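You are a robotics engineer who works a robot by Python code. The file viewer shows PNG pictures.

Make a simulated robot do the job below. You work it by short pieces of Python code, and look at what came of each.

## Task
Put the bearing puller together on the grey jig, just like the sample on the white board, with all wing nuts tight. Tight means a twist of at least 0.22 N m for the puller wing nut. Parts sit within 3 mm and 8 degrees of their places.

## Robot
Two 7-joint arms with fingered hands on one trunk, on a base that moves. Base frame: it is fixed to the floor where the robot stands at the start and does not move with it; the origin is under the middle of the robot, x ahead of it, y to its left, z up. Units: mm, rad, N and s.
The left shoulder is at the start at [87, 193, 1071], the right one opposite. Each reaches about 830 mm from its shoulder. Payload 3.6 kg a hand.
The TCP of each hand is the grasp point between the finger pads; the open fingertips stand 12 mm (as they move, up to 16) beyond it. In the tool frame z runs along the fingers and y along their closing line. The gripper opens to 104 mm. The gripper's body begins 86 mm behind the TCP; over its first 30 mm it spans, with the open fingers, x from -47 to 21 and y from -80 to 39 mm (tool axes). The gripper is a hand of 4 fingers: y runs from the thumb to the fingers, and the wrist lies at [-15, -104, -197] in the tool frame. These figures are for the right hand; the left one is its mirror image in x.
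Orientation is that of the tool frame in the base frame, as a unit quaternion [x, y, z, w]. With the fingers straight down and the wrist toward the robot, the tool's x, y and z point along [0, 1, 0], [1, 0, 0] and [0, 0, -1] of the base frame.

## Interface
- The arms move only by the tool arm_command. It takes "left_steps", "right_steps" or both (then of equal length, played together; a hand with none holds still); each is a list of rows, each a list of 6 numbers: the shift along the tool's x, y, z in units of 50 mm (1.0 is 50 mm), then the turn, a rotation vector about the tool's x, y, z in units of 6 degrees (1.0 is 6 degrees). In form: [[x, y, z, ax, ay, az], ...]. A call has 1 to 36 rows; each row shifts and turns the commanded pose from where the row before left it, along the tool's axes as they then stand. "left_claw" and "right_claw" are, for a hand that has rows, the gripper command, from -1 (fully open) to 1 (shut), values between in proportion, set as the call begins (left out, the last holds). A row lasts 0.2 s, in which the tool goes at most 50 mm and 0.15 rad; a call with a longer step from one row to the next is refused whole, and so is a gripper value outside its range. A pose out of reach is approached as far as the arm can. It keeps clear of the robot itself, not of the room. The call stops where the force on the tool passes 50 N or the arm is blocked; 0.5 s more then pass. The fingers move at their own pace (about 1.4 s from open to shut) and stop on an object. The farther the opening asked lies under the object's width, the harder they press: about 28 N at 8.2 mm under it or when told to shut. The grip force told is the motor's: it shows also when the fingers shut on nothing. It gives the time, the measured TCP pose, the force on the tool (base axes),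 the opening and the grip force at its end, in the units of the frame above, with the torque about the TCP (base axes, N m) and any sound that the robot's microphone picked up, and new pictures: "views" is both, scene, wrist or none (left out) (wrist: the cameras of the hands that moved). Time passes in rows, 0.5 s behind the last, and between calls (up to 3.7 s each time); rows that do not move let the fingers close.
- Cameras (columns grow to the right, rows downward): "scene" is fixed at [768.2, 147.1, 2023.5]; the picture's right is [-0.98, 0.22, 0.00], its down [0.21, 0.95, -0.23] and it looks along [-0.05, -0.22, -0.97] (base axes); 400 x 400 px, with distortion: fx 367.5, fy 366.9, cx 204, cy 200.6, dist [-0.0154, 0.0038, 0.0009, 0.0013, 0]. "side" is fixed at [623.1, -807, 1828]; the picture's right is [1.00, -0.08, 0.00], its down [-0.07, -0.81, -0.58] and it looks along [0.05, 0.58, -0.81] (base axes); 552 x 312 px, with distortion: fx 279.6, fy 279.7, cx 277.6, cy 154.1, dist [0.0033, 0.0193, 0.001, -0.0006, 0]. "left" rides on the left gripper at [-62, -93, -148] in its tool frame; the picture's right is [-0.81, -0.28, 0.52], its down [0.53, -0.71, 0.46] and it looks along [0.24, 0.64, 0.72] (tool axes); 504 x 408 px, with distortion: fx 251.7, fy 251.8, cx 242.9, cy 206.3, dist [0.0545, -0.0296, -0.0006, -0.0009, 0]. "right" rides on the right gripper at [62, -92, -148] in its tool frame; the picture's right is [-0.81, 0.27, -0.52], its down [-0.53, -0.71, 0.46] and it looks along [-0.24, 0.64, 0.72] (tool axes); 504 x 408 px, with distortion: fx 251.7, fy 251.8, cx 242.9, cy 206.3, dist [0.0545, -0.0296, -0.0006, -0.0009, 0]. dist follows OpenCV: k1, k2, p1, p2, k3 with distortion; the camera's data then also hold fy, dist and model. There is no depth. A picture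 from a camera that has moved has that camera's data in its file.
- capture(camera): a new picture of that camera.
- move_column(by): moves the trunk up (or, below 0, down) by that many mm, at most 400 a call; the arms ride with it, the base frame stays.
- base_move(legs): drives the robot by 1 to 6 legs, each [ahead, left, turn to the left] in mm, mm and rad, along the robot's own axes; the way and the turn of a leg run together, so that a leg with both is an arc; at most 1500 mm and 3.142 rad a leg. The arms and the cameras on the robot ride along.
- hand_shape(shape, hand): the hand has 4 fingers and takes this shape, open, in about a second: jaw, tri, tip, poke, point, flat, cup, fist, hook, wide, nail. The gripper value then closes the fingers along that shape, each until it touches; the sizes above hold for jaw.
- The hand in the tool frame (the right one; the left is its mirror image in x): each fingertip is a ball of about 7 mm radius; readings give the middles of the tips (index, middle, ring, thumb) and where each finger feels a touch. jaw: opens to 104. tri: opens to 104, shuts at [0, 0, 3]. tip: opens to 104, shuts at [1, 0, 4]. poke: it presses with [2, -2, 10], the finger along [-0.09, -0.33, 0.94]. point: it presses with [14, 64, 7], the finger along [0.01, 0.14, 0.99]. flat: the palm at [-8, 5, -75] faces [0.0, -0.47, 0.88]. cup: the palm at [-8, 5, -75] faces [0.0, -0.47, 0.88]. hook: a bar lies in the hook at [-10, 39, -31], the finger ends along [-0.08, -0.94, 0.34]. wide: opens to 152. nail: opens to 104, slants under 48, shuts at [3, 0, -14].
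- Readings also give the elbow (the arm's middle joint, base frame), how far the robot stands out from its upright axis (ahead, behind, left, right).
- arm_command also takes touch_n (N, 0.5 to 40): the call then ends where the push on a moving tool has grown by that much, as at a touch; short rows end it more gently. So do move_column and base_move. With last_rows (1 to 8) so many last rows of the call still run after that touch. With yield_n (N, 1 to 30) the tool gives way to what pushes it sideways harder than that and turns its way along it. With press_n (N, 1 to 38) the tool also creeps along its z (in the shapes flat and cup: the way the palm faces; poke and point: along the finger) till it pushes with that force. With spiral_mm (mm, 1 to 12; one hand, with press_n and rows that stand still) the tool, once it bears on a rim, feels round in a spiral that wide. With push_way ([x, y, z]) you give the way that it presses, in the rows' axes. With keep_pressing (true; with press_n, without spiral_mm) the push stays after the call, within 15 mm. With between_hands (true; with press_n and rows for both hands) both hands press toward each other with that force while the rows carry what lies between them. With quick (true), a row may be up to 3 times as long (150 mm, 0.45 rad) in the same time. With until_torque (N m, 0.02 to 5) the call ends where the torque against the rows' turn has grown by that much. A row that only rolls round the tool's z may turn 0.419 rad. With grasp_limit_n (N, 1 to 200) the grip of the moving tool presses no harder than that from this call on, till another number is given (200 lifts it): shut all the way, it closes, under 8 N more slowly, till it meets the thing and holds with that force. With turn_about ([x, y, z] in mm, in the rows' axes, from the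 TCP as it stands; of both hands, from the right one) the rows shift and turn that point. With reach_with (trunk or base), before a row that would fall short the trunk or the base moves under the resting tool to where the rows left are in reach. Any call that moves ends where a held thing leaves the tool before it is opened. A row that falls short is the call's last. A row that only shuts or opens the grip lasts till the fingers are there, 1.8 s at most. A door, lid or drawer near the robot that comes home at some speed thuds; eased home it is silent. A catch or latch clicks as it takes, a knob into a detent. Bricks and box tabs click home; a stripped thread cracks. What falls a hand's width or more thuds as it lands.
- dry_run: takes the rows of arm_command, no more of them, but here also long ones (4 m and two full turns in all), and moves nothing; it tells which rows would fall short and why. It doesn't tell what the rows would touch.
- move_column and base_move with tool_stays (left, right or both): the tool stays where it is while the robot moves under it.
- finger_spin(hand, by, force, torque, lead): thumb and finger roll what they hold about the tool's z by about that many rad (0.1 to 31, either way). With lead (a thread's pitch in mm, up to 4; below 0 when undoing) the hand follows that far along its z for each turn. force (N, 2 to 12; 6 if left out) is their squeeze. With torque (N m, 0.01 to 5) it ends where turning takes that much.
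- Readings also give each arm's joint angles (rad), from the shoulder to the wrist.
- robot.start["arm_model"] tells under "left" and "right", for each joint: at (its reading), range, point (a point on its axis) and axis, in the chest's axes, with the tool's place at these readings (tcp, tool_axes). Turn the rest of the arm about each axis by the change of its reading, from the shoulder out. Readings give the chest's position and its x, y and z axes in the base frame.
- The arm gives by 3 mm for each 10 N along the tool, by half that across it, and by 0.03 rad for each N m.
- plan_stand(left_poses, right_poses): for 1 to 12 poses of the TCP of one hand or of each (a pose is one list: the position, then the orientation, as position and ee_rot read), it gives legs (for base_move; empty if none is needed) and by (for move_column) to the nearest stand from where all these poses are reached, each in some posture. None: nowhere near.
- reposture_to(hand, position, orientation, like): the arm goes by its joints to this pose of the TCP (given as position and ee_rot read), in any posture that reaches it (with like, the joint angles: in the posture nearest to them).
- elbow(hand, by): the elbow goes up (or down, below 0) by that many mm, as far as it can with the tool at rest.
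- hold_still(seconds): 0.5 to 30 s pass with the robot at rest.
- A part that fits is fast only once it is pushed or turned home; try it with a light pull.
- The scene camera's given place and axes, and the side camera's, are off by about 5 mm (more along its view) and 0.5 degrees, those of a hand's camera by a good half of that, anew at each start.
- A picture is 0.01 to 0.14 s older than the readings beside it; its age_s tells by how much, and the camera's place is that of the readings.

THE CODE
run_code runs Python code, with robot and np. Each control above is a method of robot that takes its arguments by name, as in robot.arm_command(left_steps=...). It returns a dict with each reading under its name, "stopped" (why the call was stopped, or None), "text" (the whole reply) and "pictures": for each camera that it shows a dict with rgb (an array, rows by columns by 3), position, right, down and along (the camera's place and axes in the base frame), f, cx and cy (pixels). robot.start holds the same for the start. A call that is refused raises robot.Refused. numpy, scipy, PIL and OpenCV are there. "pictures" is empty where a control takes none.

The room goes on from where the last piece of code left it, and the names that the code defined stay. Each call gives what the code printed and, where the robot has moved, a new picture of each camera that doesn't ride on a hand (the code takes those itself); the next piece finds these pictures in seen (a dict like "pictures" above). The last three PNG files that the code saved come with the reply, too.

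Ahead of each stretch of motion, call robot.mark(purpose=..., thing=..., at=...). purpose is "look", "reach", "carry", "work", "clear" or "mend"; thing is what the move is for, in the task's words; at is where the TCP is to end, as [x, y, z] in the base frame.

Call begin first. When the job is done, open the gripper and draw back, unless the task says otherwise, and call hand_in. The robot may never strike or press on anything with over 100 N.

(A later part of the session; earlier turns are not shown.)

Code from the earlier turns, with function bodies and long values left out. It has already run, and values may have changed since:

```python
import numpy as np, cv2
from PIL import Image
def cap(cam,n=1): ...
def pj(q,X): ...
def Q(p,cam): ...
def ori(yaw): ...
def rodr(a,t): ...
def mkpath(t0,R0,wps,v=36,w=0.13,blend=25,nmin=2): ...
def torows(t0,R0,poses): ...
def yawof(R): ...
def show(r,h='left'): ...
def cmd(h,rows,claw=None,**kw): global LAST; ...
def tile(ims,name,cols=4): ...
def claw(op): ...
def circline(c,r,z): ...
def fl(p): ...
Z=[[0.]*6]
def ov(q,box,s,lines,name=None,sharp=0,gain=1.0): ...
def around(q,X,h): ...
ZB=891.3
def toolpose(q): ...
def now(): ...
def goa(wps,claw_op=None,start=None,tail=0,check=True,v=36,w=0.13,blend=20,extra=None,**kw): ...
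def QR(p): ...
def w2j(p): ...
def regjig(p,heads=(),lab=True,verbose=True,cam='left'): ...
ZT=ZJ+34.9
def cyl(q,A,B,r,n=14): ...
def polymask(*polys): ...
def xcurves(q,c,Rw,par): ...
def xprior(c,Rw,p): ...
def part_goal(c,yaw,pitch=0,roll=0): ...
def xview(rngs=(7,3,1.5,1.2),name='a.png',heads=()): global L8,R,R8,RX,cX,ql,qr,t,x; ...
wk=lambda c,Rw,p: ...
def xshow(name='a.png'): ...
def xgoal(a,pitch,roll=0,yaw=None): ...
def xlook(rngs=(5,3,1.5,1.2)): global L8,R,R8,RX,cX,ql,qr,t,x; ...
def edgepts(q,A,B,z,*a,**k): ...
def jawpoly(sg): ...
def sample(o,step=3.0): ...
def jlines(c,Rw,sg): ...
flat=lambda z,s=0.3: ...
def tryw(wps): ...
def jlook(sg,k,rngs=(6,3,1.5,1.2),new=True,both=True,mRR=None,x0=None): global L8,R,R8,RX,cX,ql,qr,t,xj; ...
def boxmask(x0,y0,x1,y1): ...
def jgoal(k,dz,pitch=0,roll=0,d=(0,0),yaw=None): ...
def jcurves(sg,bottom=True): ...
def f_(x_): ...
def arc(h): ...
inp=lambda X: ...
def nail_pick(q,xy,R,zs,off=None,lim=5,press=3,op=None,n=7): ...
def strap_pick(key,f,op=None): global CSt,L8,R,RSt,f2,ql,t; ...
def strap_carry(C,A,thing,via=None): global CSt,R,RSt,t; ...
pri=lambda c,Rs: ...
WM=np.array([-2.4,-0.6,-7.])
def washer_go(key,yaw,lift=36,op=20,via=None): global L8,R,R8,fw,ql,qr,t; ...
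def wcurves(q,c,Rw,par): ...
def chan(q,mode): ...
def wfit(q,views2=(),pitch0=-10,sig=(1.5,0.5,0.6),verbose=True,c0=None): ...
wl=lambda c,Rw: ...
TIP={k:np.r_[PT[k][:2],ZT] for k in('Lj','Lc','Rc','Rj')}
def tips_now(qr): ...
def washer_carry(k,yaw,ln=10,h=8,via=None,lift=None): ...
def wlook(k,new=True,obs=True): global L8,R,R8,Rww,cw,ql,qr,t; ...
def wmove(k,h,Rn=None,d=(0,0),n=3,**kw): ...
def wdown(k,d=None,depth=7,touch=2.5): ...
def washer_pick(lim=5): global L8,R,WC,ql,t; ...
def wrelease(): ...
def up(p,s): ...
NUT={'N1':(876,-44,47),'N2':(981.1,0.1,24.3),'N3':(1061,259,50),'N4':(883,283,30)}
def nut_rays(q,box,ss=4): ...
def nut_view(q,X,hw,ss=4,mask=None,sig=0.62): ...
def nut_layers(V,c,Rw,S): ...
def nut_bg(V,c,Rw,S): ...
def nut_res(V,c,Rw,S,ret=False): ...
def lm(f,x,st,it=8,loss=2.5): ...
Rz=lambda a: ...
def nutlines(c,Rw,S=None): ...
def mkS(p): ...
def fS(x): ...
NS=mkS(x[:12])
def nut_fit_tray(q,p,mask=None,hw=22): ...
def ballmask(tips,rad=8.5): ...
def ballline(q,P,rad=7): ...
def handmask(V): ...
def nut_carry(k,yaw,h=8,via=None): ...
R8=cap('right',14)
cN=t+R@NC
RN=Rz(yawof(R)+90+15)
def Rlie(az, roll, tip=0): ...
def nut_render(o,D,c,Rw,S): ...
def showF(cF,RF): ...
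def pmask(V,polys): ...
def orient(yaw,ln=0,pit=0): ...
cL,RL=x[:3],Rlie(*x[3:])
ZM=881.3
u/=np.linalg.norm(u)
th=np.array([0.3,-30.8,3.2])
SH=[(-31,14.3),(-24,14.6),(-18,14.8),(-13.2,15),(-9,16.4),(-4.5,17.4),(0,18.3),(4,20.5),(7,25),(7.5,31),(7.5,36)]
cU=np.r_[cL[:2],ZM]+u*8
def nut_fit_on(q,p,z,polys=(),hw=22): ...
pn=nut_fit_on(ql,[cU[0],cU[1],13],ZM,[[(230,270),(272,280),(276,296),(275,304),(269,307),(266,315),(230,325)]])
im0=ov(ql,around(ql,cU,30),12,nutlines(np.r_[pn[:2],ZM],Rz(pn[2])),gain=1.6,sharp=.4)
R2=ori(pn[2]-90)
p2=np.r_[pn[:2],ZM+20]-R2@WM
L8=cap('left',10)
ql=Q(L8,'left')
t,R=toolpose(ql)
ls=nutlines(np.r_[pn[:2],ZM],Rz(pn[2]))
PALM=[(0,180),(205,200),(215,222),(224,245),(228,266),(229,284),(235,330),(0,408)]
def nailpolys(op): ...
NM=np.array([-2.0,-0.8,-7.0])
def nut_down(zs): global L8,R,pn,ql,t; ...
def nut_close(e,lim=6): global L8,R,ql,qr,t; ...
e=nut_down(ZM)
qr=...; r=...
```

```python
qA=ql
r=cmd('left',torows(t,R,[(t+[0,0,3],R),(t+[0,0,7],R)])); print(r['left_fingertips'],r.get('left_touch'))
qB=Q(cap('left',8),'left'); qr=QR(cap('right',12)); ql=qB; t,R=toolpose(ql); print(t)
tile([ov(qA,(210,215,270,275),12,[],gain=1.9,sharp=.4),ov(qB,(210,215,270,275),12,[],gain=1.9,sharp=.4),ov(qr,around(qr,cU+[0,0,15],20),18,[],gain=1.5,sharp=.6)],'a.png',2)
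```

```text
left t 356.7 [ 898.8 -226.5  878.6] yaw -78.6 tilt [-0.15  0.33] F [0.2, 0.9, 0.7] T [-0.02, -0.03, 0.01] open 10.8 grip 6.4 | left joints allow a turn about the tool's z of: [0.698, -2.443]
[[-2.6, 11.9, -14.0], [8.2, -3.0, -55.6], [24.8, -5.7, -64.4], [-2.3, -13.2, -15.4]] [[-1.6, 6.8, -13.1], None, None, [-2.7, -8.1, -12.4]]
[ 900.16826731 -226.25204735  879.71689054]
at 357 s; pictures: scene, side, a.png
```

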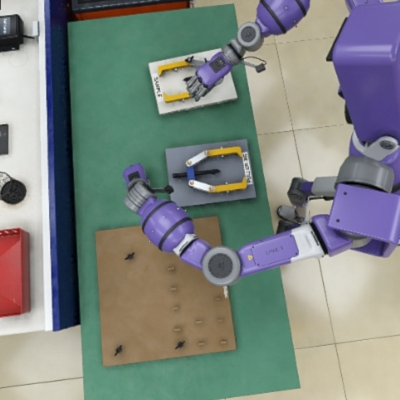

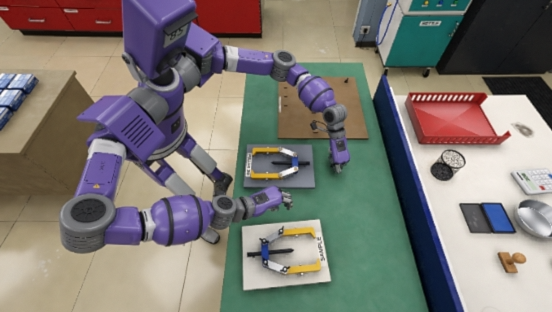

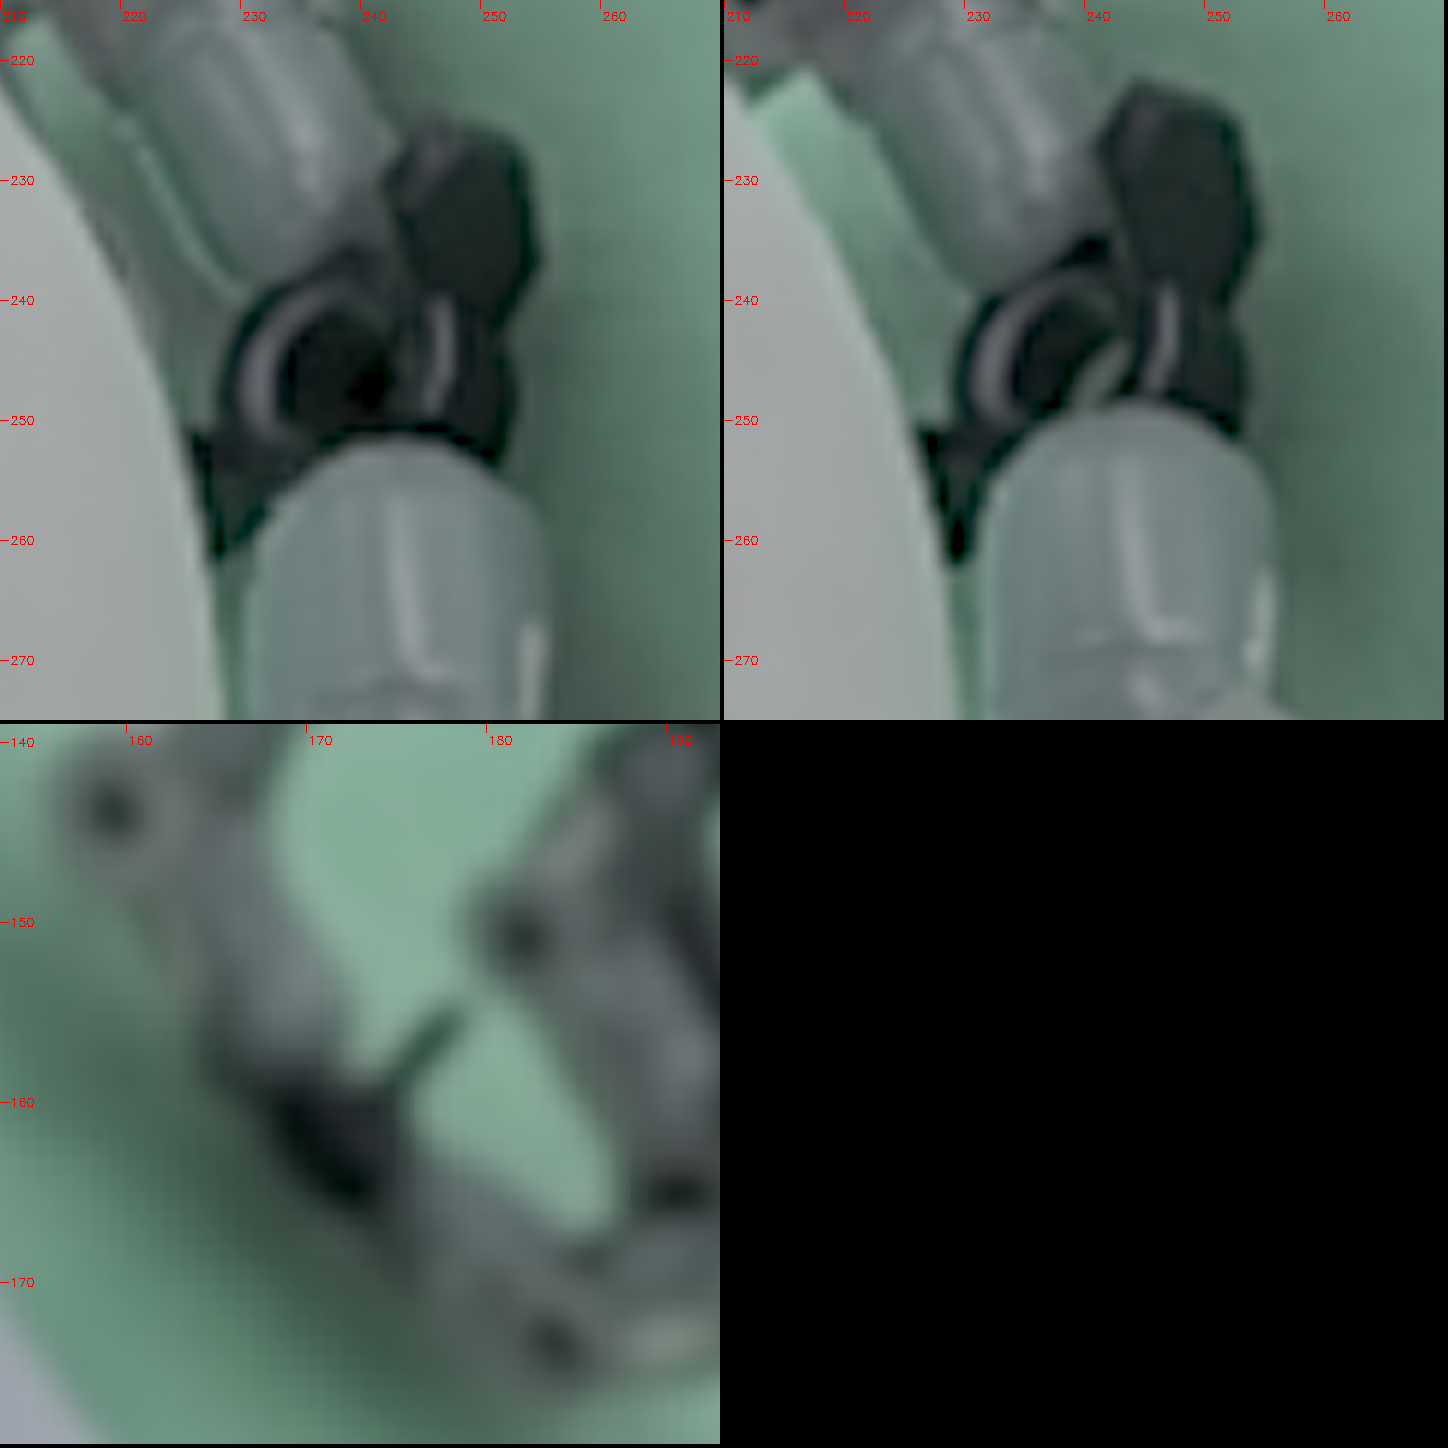

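```python
HELD=[[(0,180),(205,200),(215,222),(223,240),(227,253),(229,266),(229,284),(235,330),(0,408)],
      [(229,262),(233,253),(238,249),(245,247.5),(252,249.5),(257,256),(280,330),(225,330)],
      [(212,205),(238,205),(241,222),(240,227),(242,234),(237,236),(231,240),(222,230)]]
def hfit(q,x0,polys=HELD,verbose=True,prior=3):
    """nut pose in the tool frame: x,y,z of its base, turn, tilt about x, tilt about y"""
    tt,RR=toolpose(q); F=np.diag([1,-1,-1.])
    def W(x): return tt+RR@x[:3],RR@rodr([1,0,0],np.radians(x[4]))@rodr([0,1,0],np.radians(x[5]))@F@Rz(x[3])
    V=nut_view(q,tt+RR@(np.array(x0[:3])-[0,0,8]),24,ss=3); V['mask']=pmask(V,polys); x=np.array(x0,float)
    for rep in range(3):
        nut_bg(V,*W(x),NS); x,sd,rms=lm(lambda x:np.r_[nut_res(V,*W(x),NS)*2,(x[2]-x0[2])*prior,x[4]*.2,x[5]*.2],x,[.4,.4,.4,2,2,2],it=3)
    if verbose: print('in hand',x.round(1),sd.round(2),round(rms,2))
    return x,W(x)
r=robot.hold_still(seconds=2); LAST=r; print(r['left_fingertips'],r.get('left_touch'),r['left_opening'])
qC=Q(cap('left',8),'left'); ims=[]
for q_ in(qB,qC):
    xh,(c_,R_)=hfit(q_,[-2.2,-0.6,-7,15,0,0]); ims.append(ov(q_,(210,215,270,275),12,nutlines(c_,R_),gain=1.9,sharp=.4))
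tile(ims,'a.png',2)
```

```text
[[-3.1, 12.1, -13.0], [9.1, -1.7, -58.7], [24.5, -5.1, -64.8], [-2.0, -13.6, -15.3]] [[-1.6, 7.2, -12.2], None, None, [-3.2, -8.7, -16.0]] 10.3
in hand [-2.9 -0.3 -6.7 18.   3.  -2.3] [0.14 0.19 0.21 0.48 0.85 0.49] 1.35
in hand [-2.7 -0.6 -7.  15.4  1.6 -2.4] [0.13 0.18 0.21 0.61 0.64 0.47] 1.33
at 359 s; pictures: scene, side, a.png
```

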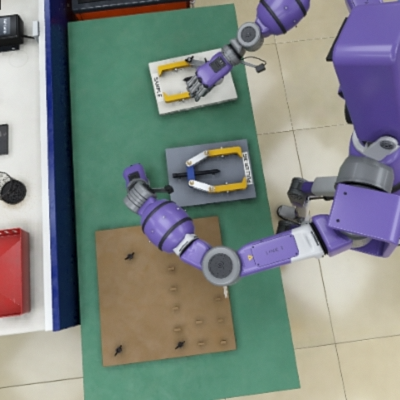

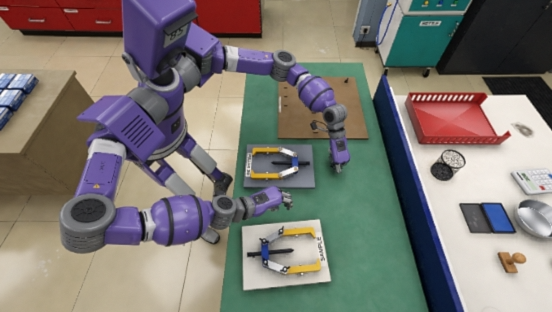

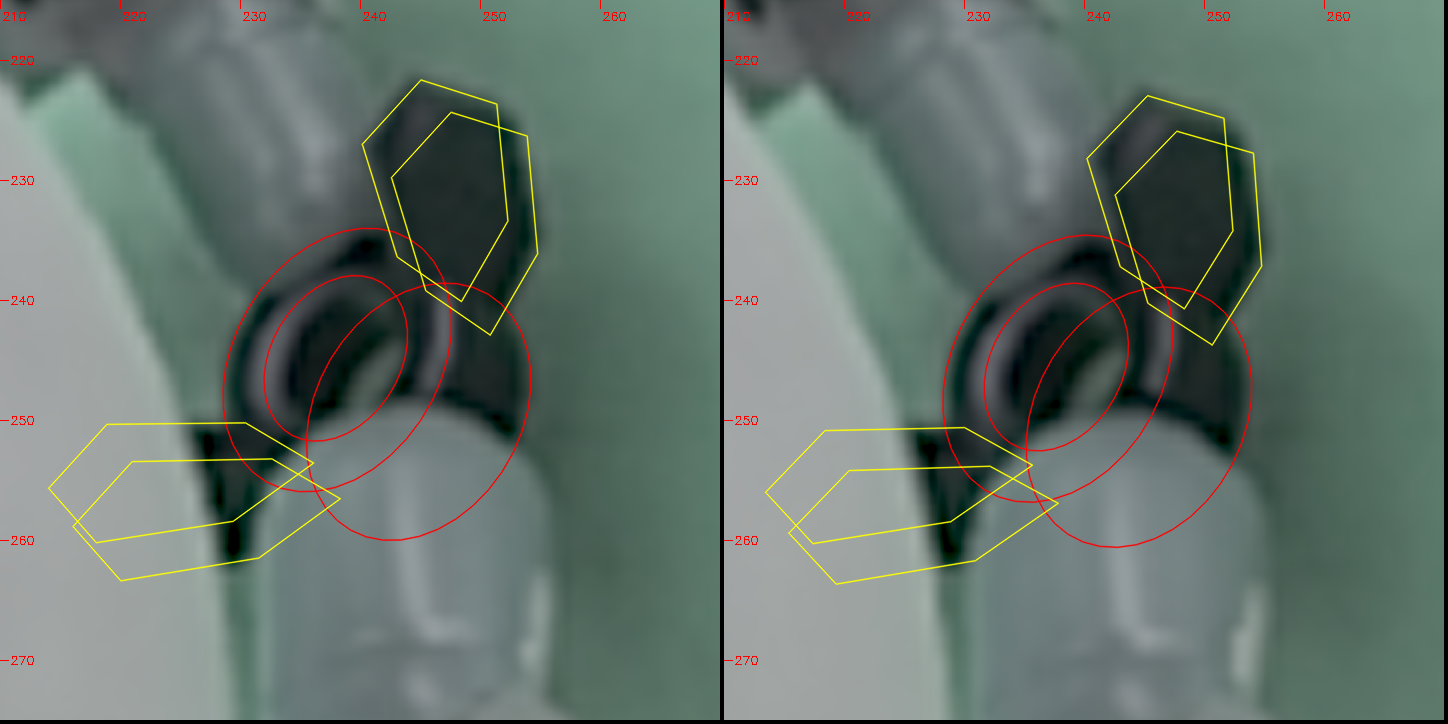

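```python
NC=xh[:3].copy()
def nut_carry(k,yaw,h=7,via=None,top=950,lift=True):
    t,R=now(); Rg=ori(yaw); pg=TIP[k]+[0,0,h]-Rg@NC
    robot.mark(purpose='carry',thing='wing nut',at=fl(pg-[0,0,h+2]))
    pre=[(t+[0,0,6],R),(t+[0,0,15],R)] if lift else []
    poses=pre+mkpath(pre[-1][0] if pre else t,R,[(np.r_[t[:2],top],R)]+(via or [])+[(pg+[0,0,16],Rg),(pg,Rg)],v=40,w=0.14,blend=22)
    rows=torows(t,R,poses); x_=robot.dry_run(left_steps=rows); assert 'every row' in x_['text'],x_['text']
    r=cmd('left',rows); print(r['left_fingertips'],r.get('left_touch'),r['left_joint angles']); return r
def nlook(k,fit=True):
    global L8,R8,ql,qr,t,R,xh,cN,RN
    L8=cap('left',8); R8=cap('right',14); ql=regjig(L8,()); qr=QR(R8); t,R=toolpose(ql)
    if fit: xh,(cN,RN)=hfit(ql,xh)
    else: cN=t+R@xh[:3]; RN=R@np.diag([1,-1,-1.])@Rz(xh[3])
    print('nut - tip',(cN-TIP[k]).round(1),' by NC',(t+R@NC-TIP[k]).round(1))
    ls=nutlines(cN,RN)+[(circline(TIP[k][:2],2.9,ZT),1)]
    tile([ov(ql,(215,218,275,278),13,ls,gain=1.5,sharp=.4),ov(qr,around(qr,TIP[k]+[0,0,5],26),15,ls,gain=1.4,sharp=.8),ov(ql,(215,218,275,278),13,[],gain=1.5,sharp=.4),ov(qr,around(qr,TIP[k]+[0,0,5],26),15,[],gain=1.4,sharp=.8)],'a.png',2)
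r=nut_carry('Rc',-30,lift=False); nlook('Rc')
```

```text
left t 361.1 [ 743.  -244.1  931.2] yaw -30.0 tilt [-0.03 -0.41] F [-0.2, -0.1, -0.3] T [0.01, 0.01, 0.0] open 10.2 grip 5.8 | left joints allow a turn about the tool's z of: [3.84, -1.745]
[[-2.5, 12.5, -13.1], [9.1, -1.7, -58.7], [25.8, -3.9, -64.8], [-2.0, -13.6, -15.3]] [[-2.1, 7.3, -12.3], None, None, [-3.0, -7.9, -13.1]] [1.761, 0.721, -1.55, 2.054, 0.707, -1.414, 1.433]
reg ['far19', 'left10', 'right29'] [-0.01 -0.49 -0.45] [-0.01 -0.02 -0.09] rms 0.29
in hand [-2.6 -1.4 -6.8 16.5  6.2 -2.2] [0.04 0.06 0.08 0.21 0.2  0.14] 3.46
nut - tip [-0.8  0.3  7.2]  by NC [-0.2 -0.3  7.4]
at 361 s; pictures: scene, side, a.png
```

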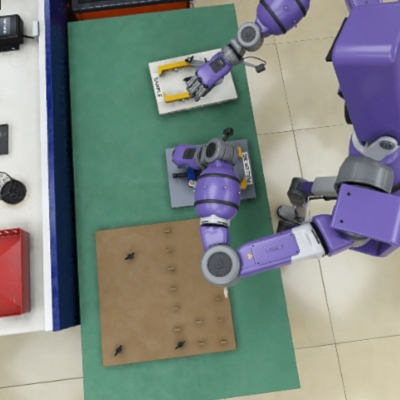

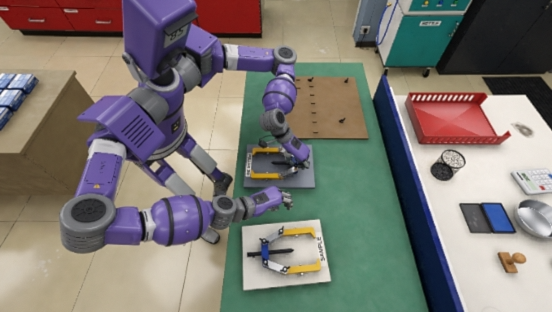

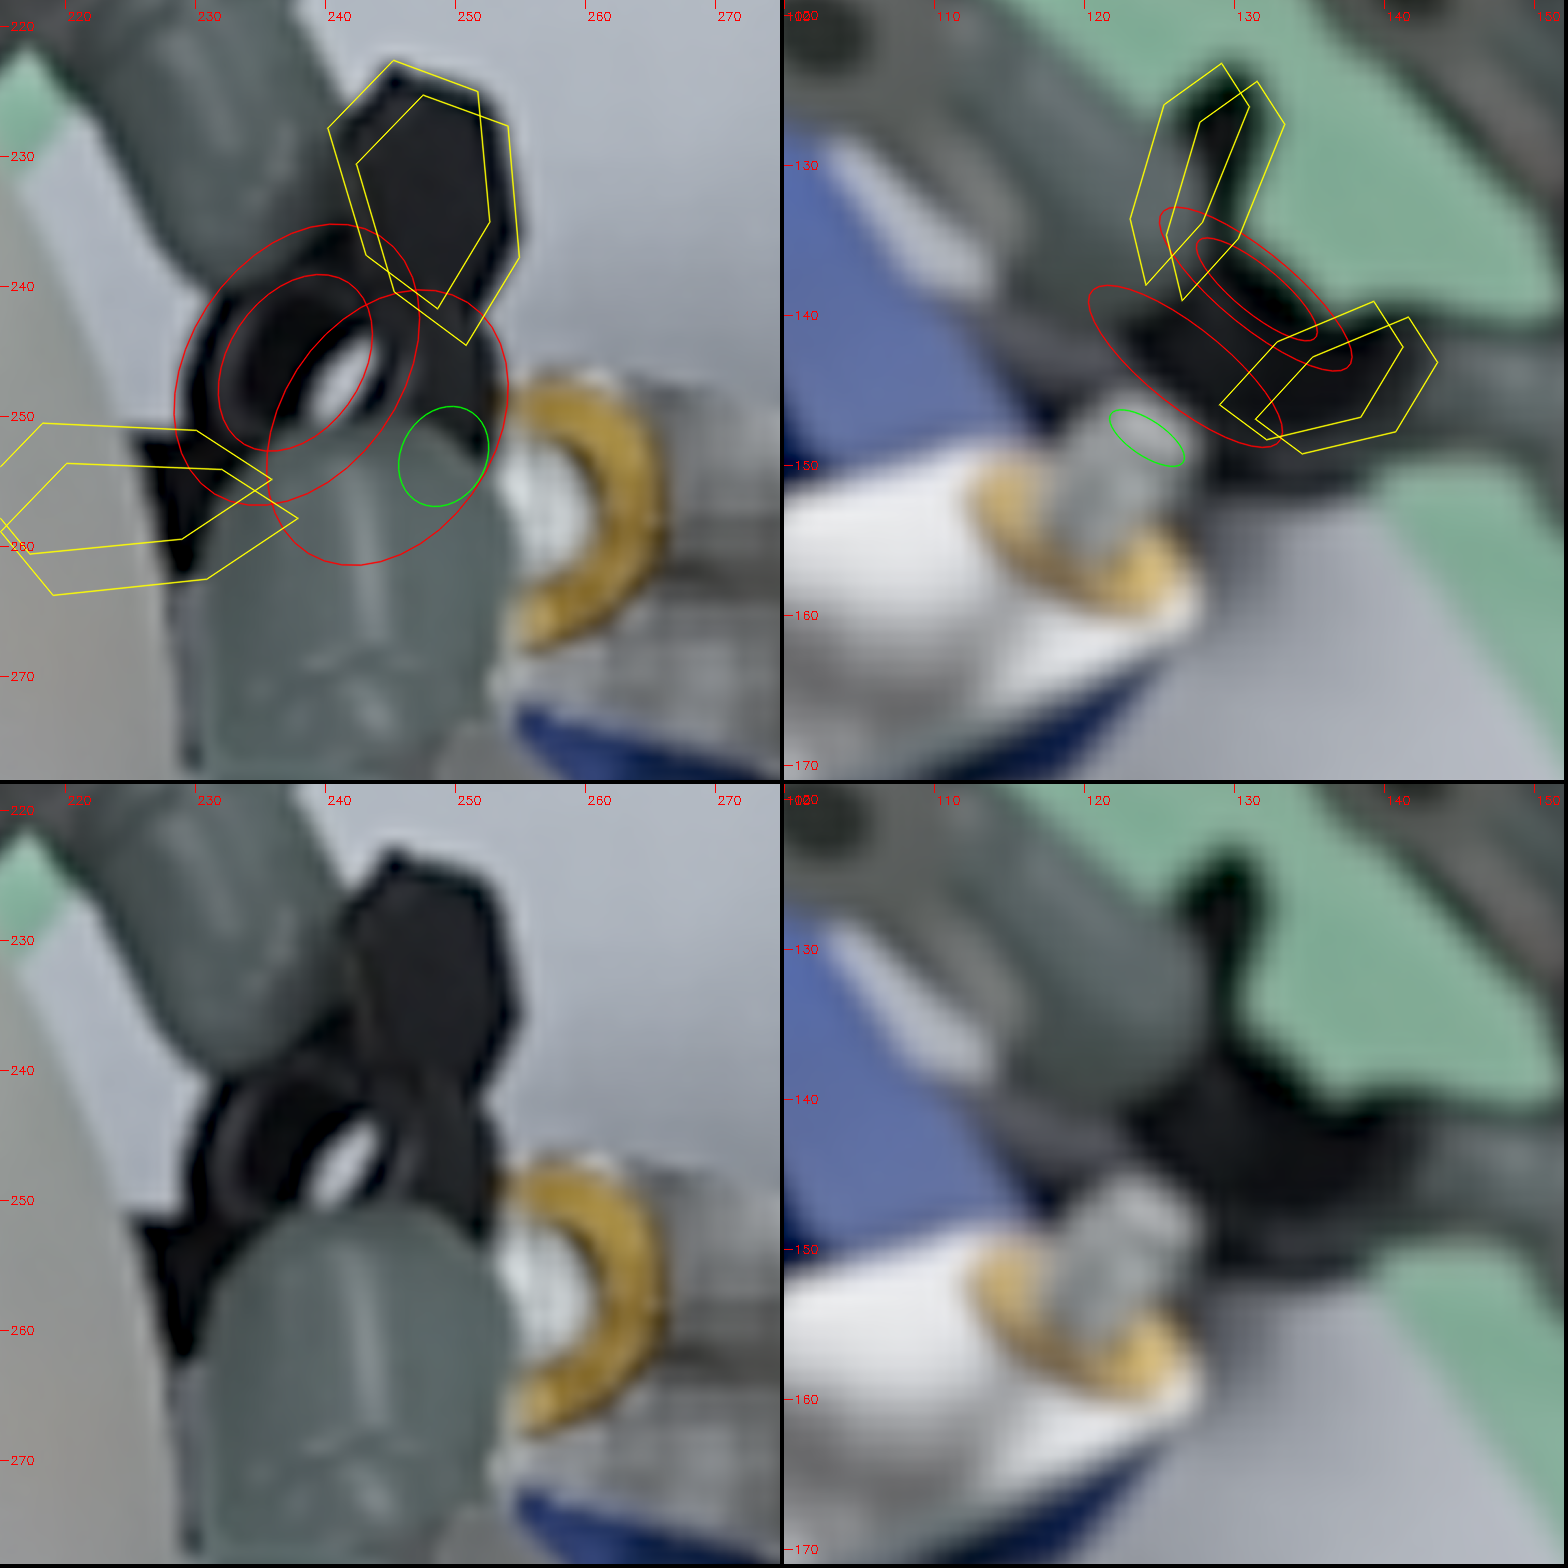

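```python
def ndown(k,d,depth=9,touch=2.5):
    h=(t+R@NC-TIP[k])[2]; d=np.r_[d,0]
    ks=[0.3,1.5]+list(np.arange(3.2,h+depth,1.7))+[h+depth]
    r=cmd('left',torows(t,R,[(t+d*(0.7 if i==0 else 1)-[0,0,k_],R) for i,k_ in enumerate(ks)]),touch_n=touch); print(r['left_fingertips'],r.get('left_touch')); return r
r=ndown('Rc',(0.2,0.5)); nlook('Rc')
```

```text
left t 363.6 [ 742.2 -243.6  918.2] yaw -30.2 tilt [ 0.02 -0.26] F [0.8, 0.6, -0.7] T [0.0, 0.0, 0.02] open 10.3 grip 6.3 | left joints allow a turn about the tool's z of: [3.84, -1.745] / stopped in row 10 (left hand): the force on the tool changed by as much as was asked; the commanded pose now lies on the row's line, as far along as the tool got
[[-2.5, 12.5, -13.1], [9.1, -1.7, -58.7], [25.8, -3.9, -64.8], [-2.0, -13.6, -15.3]] [[-0.9, 5.4, -9.6], None, None, [-3.4, -8.4, -15.3]]
reg ['far18', 'left10', 'right29'] [-0.14 -0.63 -1.1 ] [ 0.   -0.02  0.01] rms 0.29
in hand [-2.8 -0.9 -6.8 15.7  1.2 -2. ] [0.06 0.07 0.09 0.17 0.26 0.16] 2.8
nut - tip [-0.9 -0.5 -5.6]  by NC [-0.6 -0.6 -5.5]
at 364 s; pictures: scene, side, a.png
```

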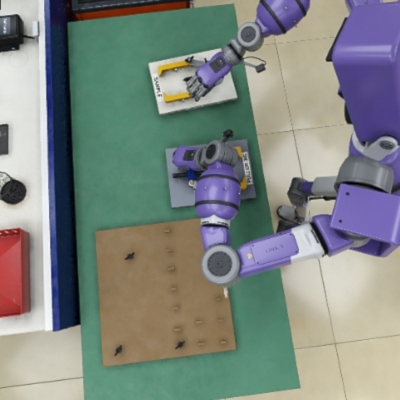

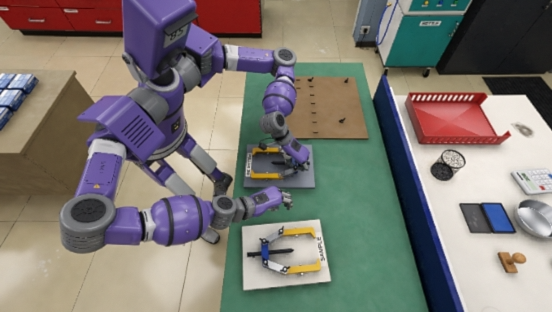

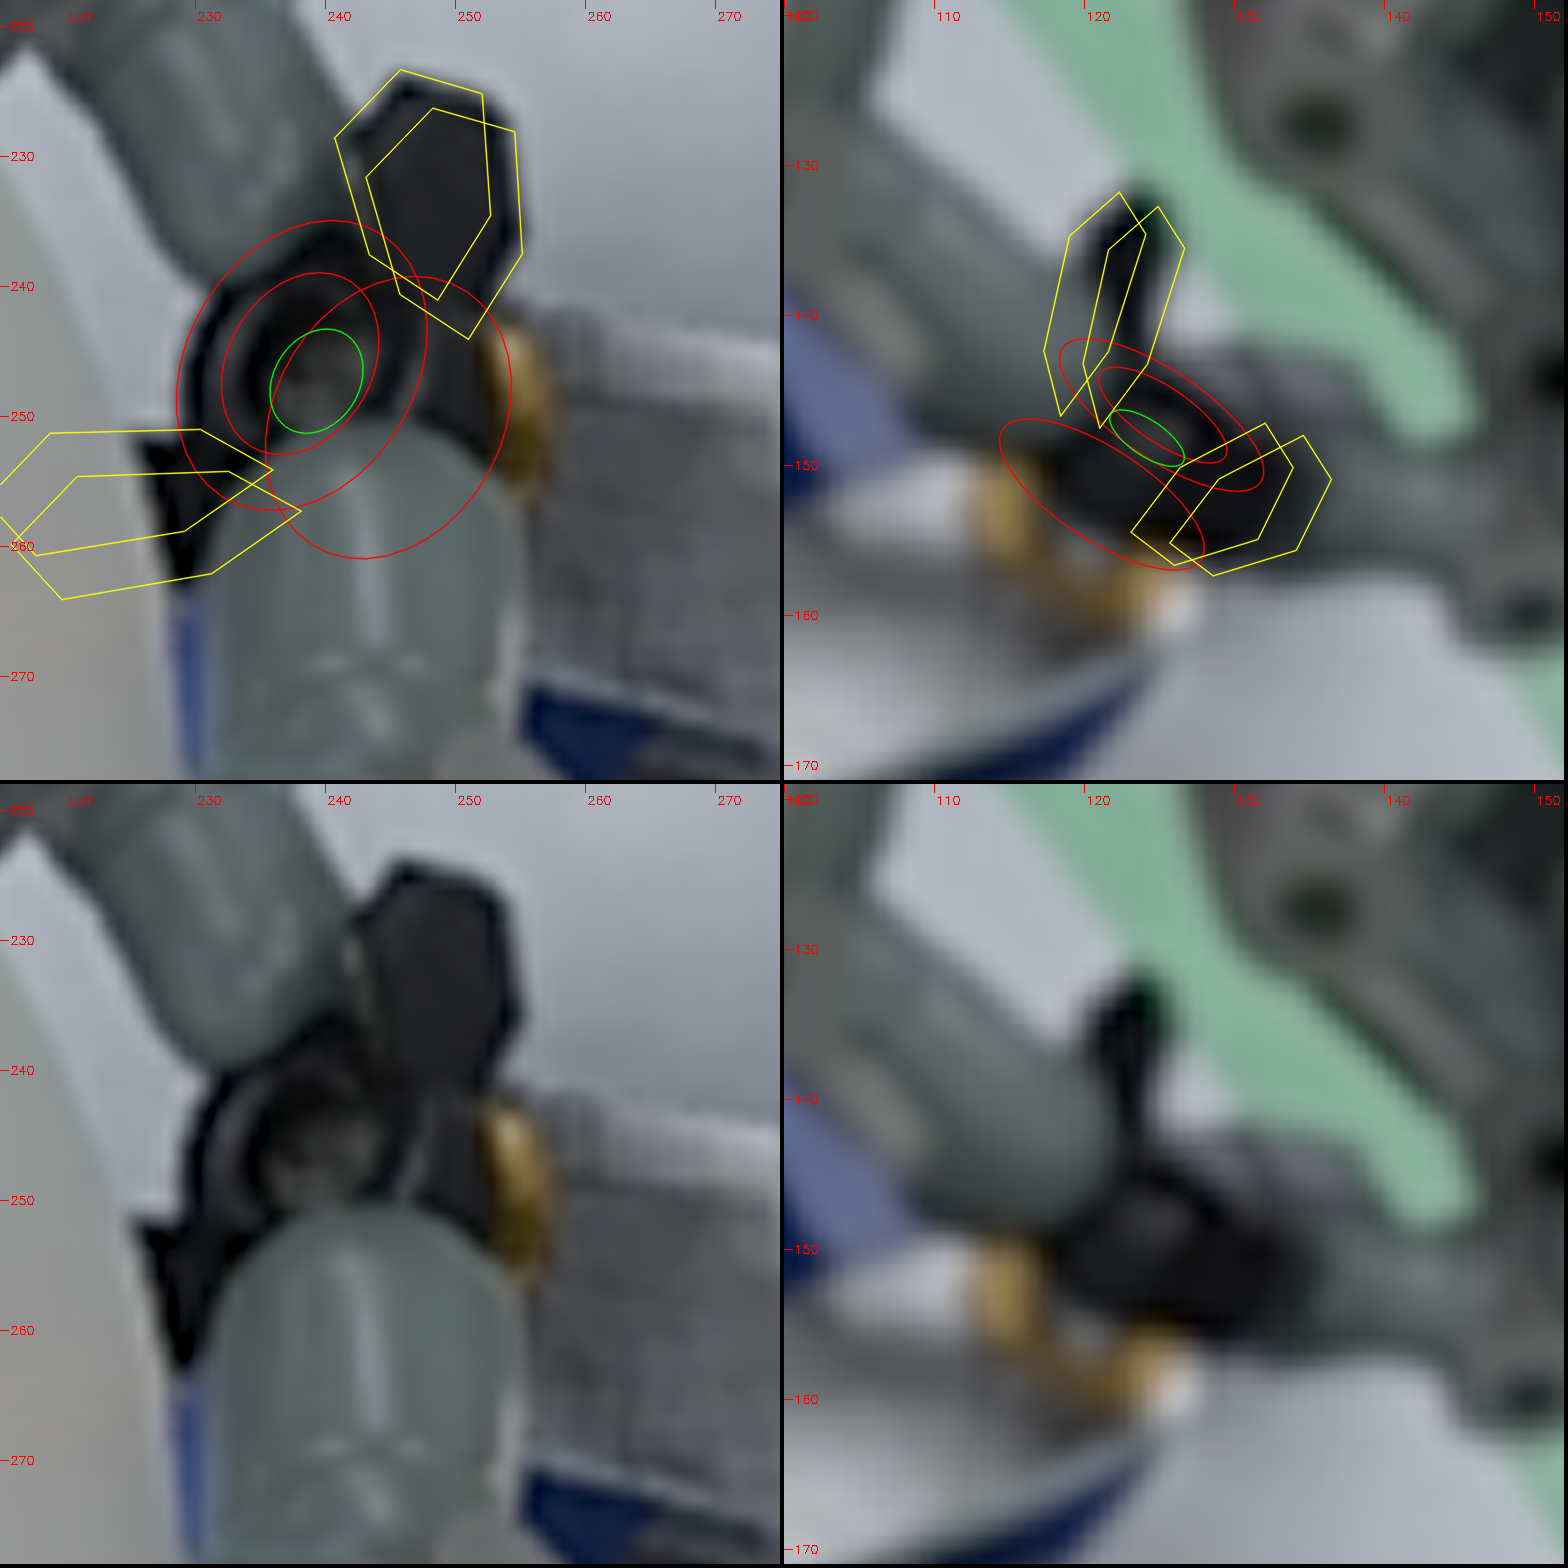

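```python
def rollrows(deg,rate=12.):
    n=int(np.ceil(abs(deg)/rate))+1; w=np.minimum(np.minimum(np.arange(1,n+1)/2.5,np.arange(n,0,-1)/2.5),1.0)
    while abs(deg)/w.sum()>rate: n+=1; w=np.minimum(np.minimum(np.arange(1,n+1)/2.5,np.arange(n,0,-1)/2.5),1.0)
    return [[0,0,0,0,0,float(deg*k/w.sum()/6)] for k in w]
robot.mark(purpose='work',thing='wing nut',at=fl(t))
rows=Z*2+rollrows(190,12); ta=[float(NC[0]),float(NC[1]),-7.0]
print(len(rows),robot.dry_run(left_steps=rows)['text'][:200])
r=cmd('left',rows,press_n=3,turn_about=ta,until_torque=0.2); print(r['left_fingertips'],r.get('left_touch'),r['left_joint angles']); print(r['text'].split('stops so far')[1])
L8=cap('left',8); R8=cap('right',14); ql=Q(L8,'left'); qr=QR(R8); t,R=toolpose(ql); print('NC - tip',(t+R@NC-TIP['Rc']).round(1))
tile([ov(ql,(205,208,285,288),10,[],gain=1.5,sharp=.4),ov(qr,around(qr,TIP['Rc']+[0,0,5],30),13,[],gain=1.4,sharp=.8)],'a.png',2)
```

```text
20 every row is in reach
left fingertips at the last pose, as now bent (base frame): [[735.0, -233.0, 933.0], [738.0, -251.0, 978.0], [728.0, -266.0, 985.0], [754.0, -251.0, 935.0]]
left t 367.9 [ 737.  -248.   916.9] yaw 140.2 tilt [-0.06 -0.15] F [-1.2, 1.2, 3.7] T [0.0, 0.01, 0.03] open 10.7 grip 5.9 | left joints allow a turn about the tool's z of: [0.524, -5.061]
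[[-2.9, 11.1, -13.6], [9.1, -1.7, -58.7], [25.8, -3.9, -64.8], [-3.1, -14.6, -15.0]] [[-3.0, 5.9, -12.6], None, None, [-1.7, -8.9, -14.5]] [1.819, 0.169, -1.531, 0.86, 1.785, -2.002, -2.529]
: 1
NC - tip [-0.7 -0.3 -6.4]
at 368 s; pictures: scene, side, a.png
```

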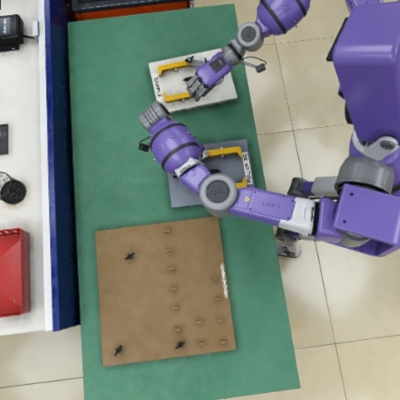

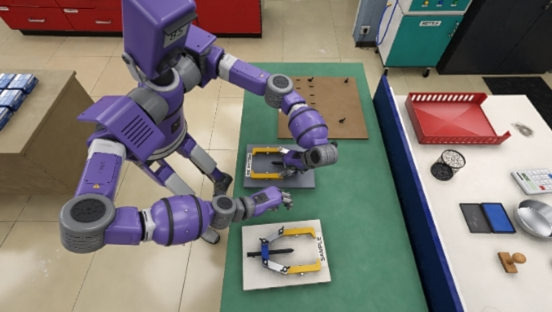

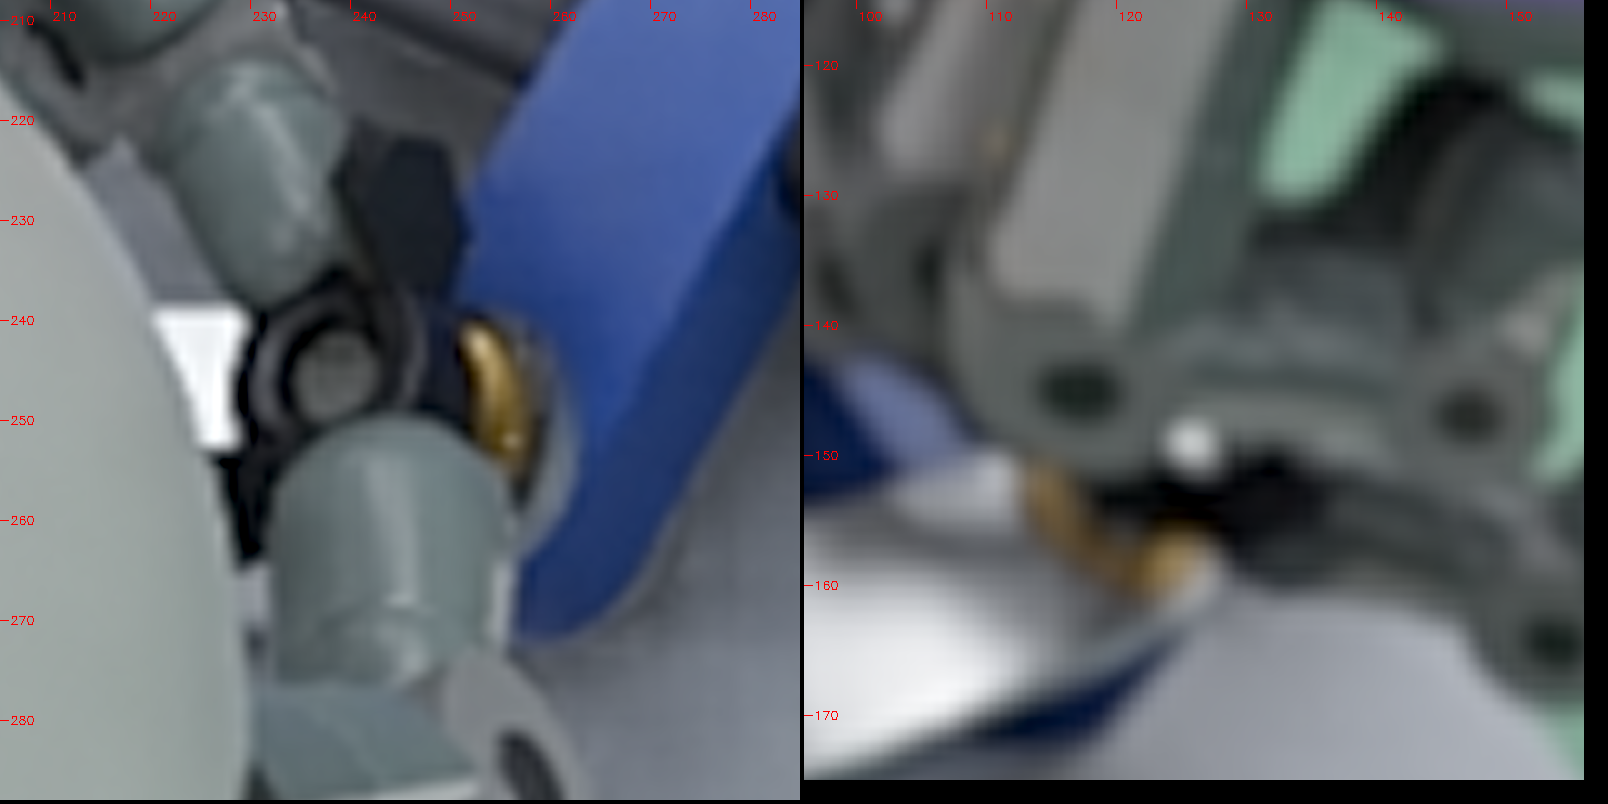

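```python
qP0=ql
r=cmd('left',torows(t,R,[(t+[0,0,1.2],R),(t+[0,0,2.2],R),(t+[0,0,2.8],R)])+Z*3); print(r.get('left_mean force'),r['left_fingertips'],r.get('left_touch'))
L8=cap('left',8); R8=cap('right',14); ql=Q(L8,'left'); qr=QR(R8); t,R=toolpose(ql); print('NC - tip',(t+R@NC-TIP['Rc']).round(1))
tile([ov(qP0,(215,215,275,275),13,[],gain=1.7,sharp=.4),ov(ql,(215,215,275,275),13,[],gain=1.7,sharp=.4)],'a.png',2)
```

```text
left t 369.2 [ 738.2 -246.7  918.5] yaw 140.1 tilt [-0.16 -0.2 ] F [-1.1, 0.5, -1.7] T [0.02, 0.03, 0.01] open 9.7 grip 5.9 | left joints allow a turn about the tool's z of: [0.524, -5.061]
[-1.05, 0.97, -1.82] [[-2.9, 11.1, -13.6], [9.1, -1.7, -58.7], [25.8, -3.9, -64.8], [-3.1, -14.6, -15.0]] [[-4.8, 6.4, -12.1], None, None, [-2.6, -9.0, -15.4]]
NC - tip [-0.3 -0.1 -4.8]
at 369 s; pictures: scene, side, a.png
```

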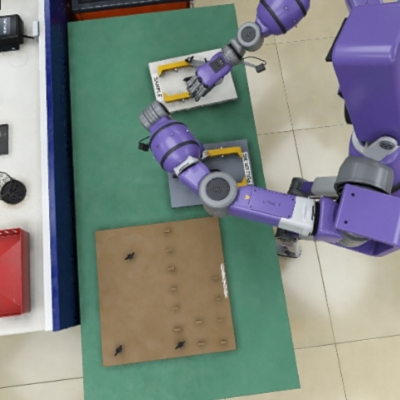

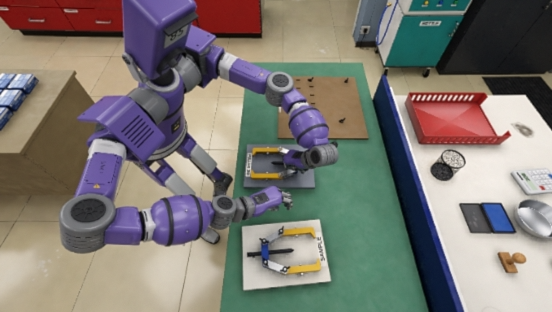

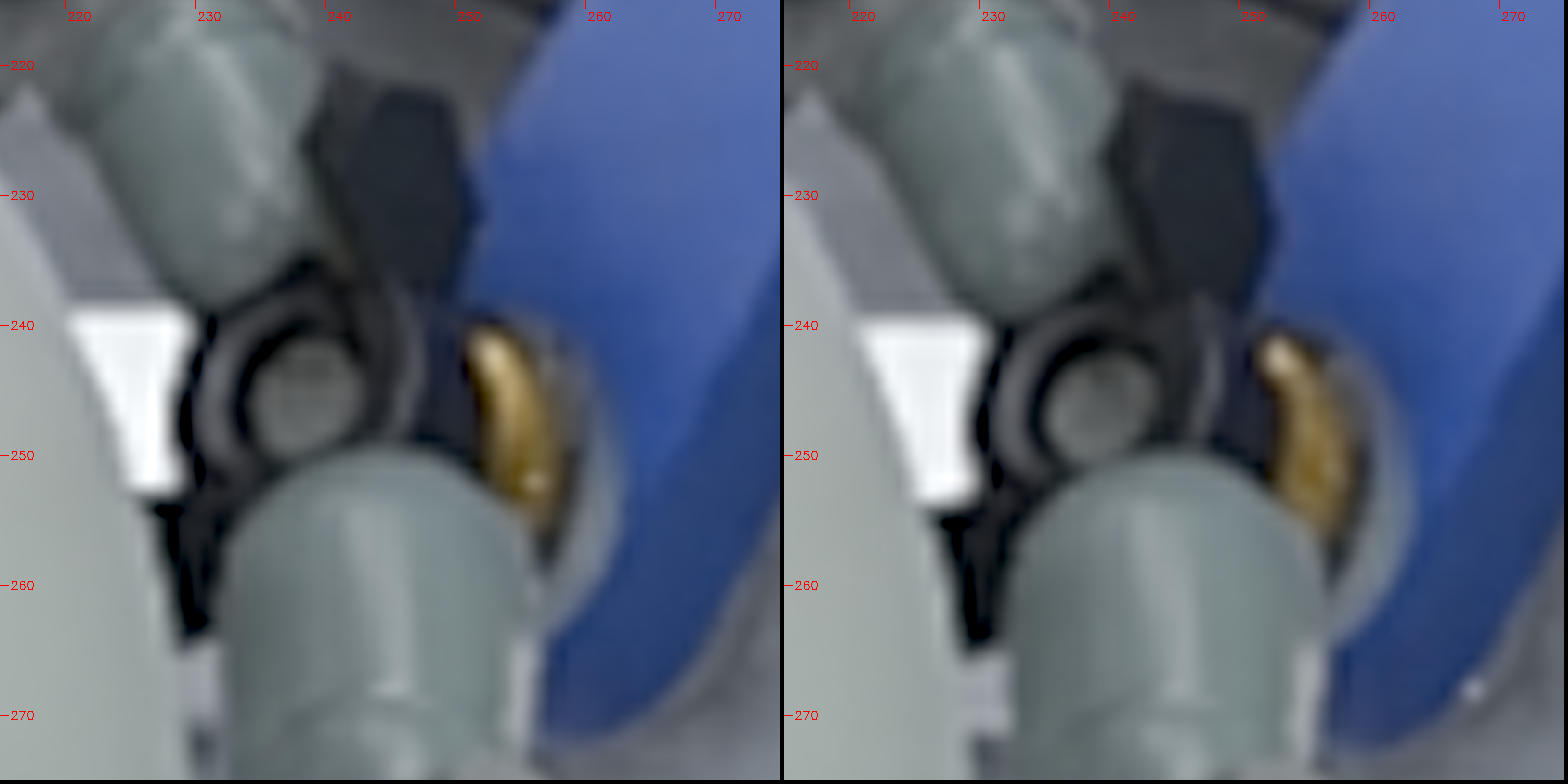

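```python
def planeview(q,t,R,x0,ys=(-75,75),zs=(-75,15),s=9,gain=1.5):
    Y,Zz=np.meshgrid(np.arange(ys[0],ys[1],1/s),np.arange(zs[0],zs[1],1/s)); P=t+np.c_[np.full(Y.size,x0),Y.ravel(),Zz.ravel()]@R.T
    uv=pj(q,P).astype(np.float32); im=cv2.remap(q['f32'].astype(np.float32),uv[:,0].reshape(Y.shape),uv[:,1].reshape(Y.shape),cv2.INTER_CUBIC)
    im=np.ascontiguousarray(np.clip(255*(np.clip(im,0,255)/255)**(1/gain),0,255).astype(np.uint8))
    for y in range(-70,71,10):
        c=int((y-ys[0])*s); cv2.line(im,(c,0),(c,im.shape[0]),(255,80,80),1); cv2.putText(im,str(y),(c+2,12),0,.45,(255,255,0),1)
    for z in range(-70,11,10):
        c=int((z-zs[0])*s); cv2.line(im,(0,c),(im.shape[1],c),(255,80,80),1); cv2.putText(im,str(z),(2,c-2),0,.45,(255,255,0),1)
    return im
Image.fromarray(planeview(qr,t,R,-2.7)).save('a.png')
print(R.T@(qr['position']-t))
```

```text
[ 279.87876716   74.41751977 -165.68539481]
at 369 s; pictures: a.png
```

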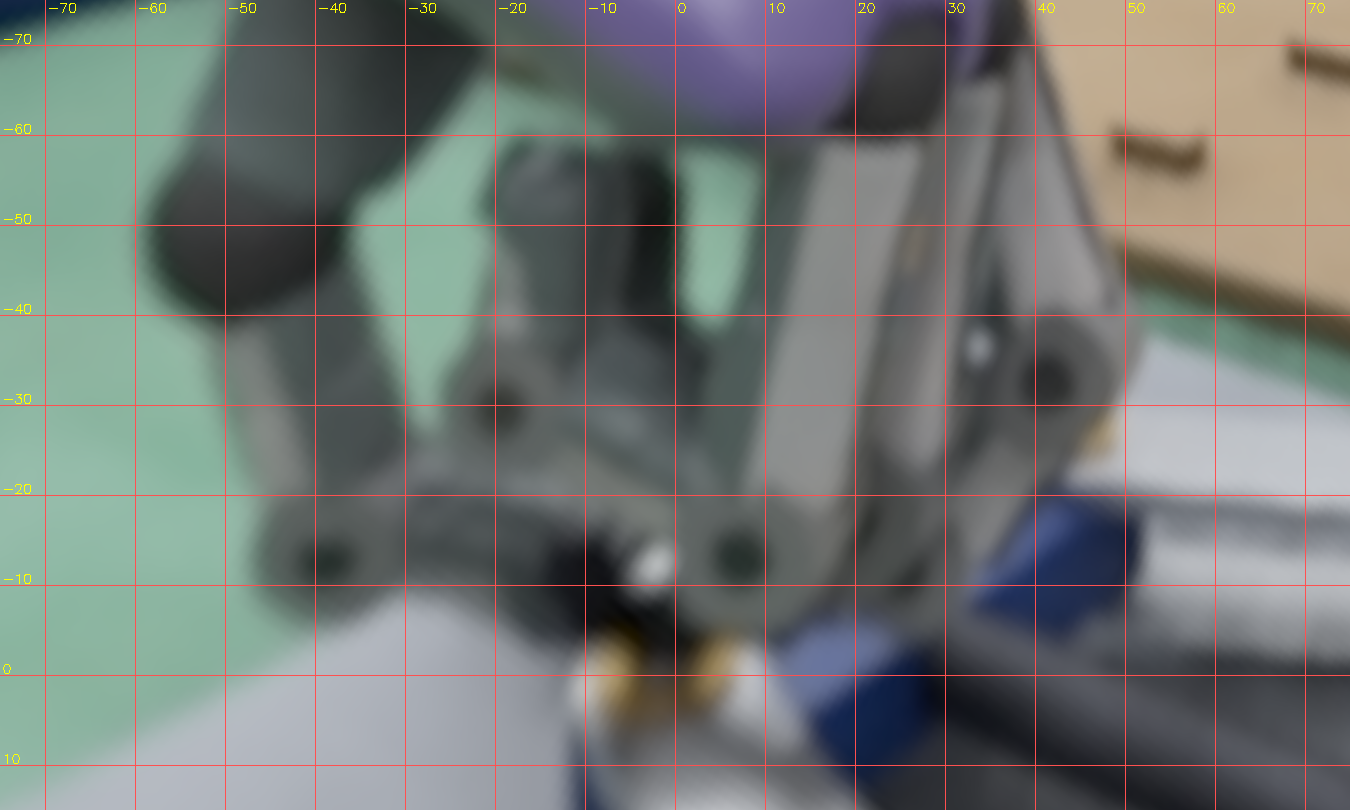

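```python
WING={'Rc':yawof(R)+90+22}
def nut_go(key,via=None,Rg=None,v=44):
    global ql,t,R,L8,pn
    x,y,a=NUT[key]; t,R=now(); robot.mark(purpose='clear',thing='wing nut',at=fl(t+[0,0,30]))
    cmd('left',Z,claw=claw(24))
    t,R=now(); R2=ori(a-90) if Rg is None else Rg; p2=np.r_[x,y,ZB+21]-R2@NM; y0=yawof(R); y0-=360*(y0>60); y1=yawof(R2)
    robot.mark(purpose='reach',thing='wing nut',at=fl(p2-[0,0,21]))
    wps=[(t+[0,0,28],R),(np.r_[(t[:2]+p2[:2])/2,955],ori(y0+(y1-y0)*.55))] if via is None else [(t+[0,0,28],R)]+via
    r=goa(wps+[(p2+[0,0,18],R2),(p2,R2)],v=v,w=0.142,blend=18); print(r['left_joint angles'])
    L8=cap('left',10); ql=Q(L8,'left'); t,R=toolpose(ql); pn=nut_fit_on(ql,[x,y,a],ZB,nailpolys(24))
    tile([ov(ql,(205,215,295,305),9,nutlines(np.r_[pn[:2],ZB],Rz(pn[2])),gain=1.5,sharp=.4)],'a.png',1)
nut_go('N2')
qr=QR(cap('right',14)); Image.fromarray(ov(qr,around(qr,TIP['Rc'],26),15,nutlines(np.r_[TIP['Rc'][:2],925.3],Rz(WING['Rc'])),gain=1.4,sharp=.8)).save('b.png')
```

```text
left t 370.7 [ 737.2 -247.8  917.4] yaw 140.1 tilt [-0.16 -0.2 ] F [0.3, -0.4, -0.4] T [-0.01, 0.02, 0.0] open 23.7 grip 0.1 | left joints allow a turn about the tool's z of: [0.524, -5.061]
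left t 375.5 [983.1  -0.7 902.6] yaw -65.5 tilt [ 0.27 -0.18] F [0.6, -0.2, -0.1] T [-0.02, -0.01, -0.02] open 23.7 grip 0.0 | left joints allow a turn about the tool's z of: [0.524, -0.349]
[1.761, 1.094, -1.569, 1.07, 2.065, -0.836, -0.855]
nut [980.29  -0.33  24.27] 0.65
at 376 s; pictures: scene, side, a.png, b.png
```

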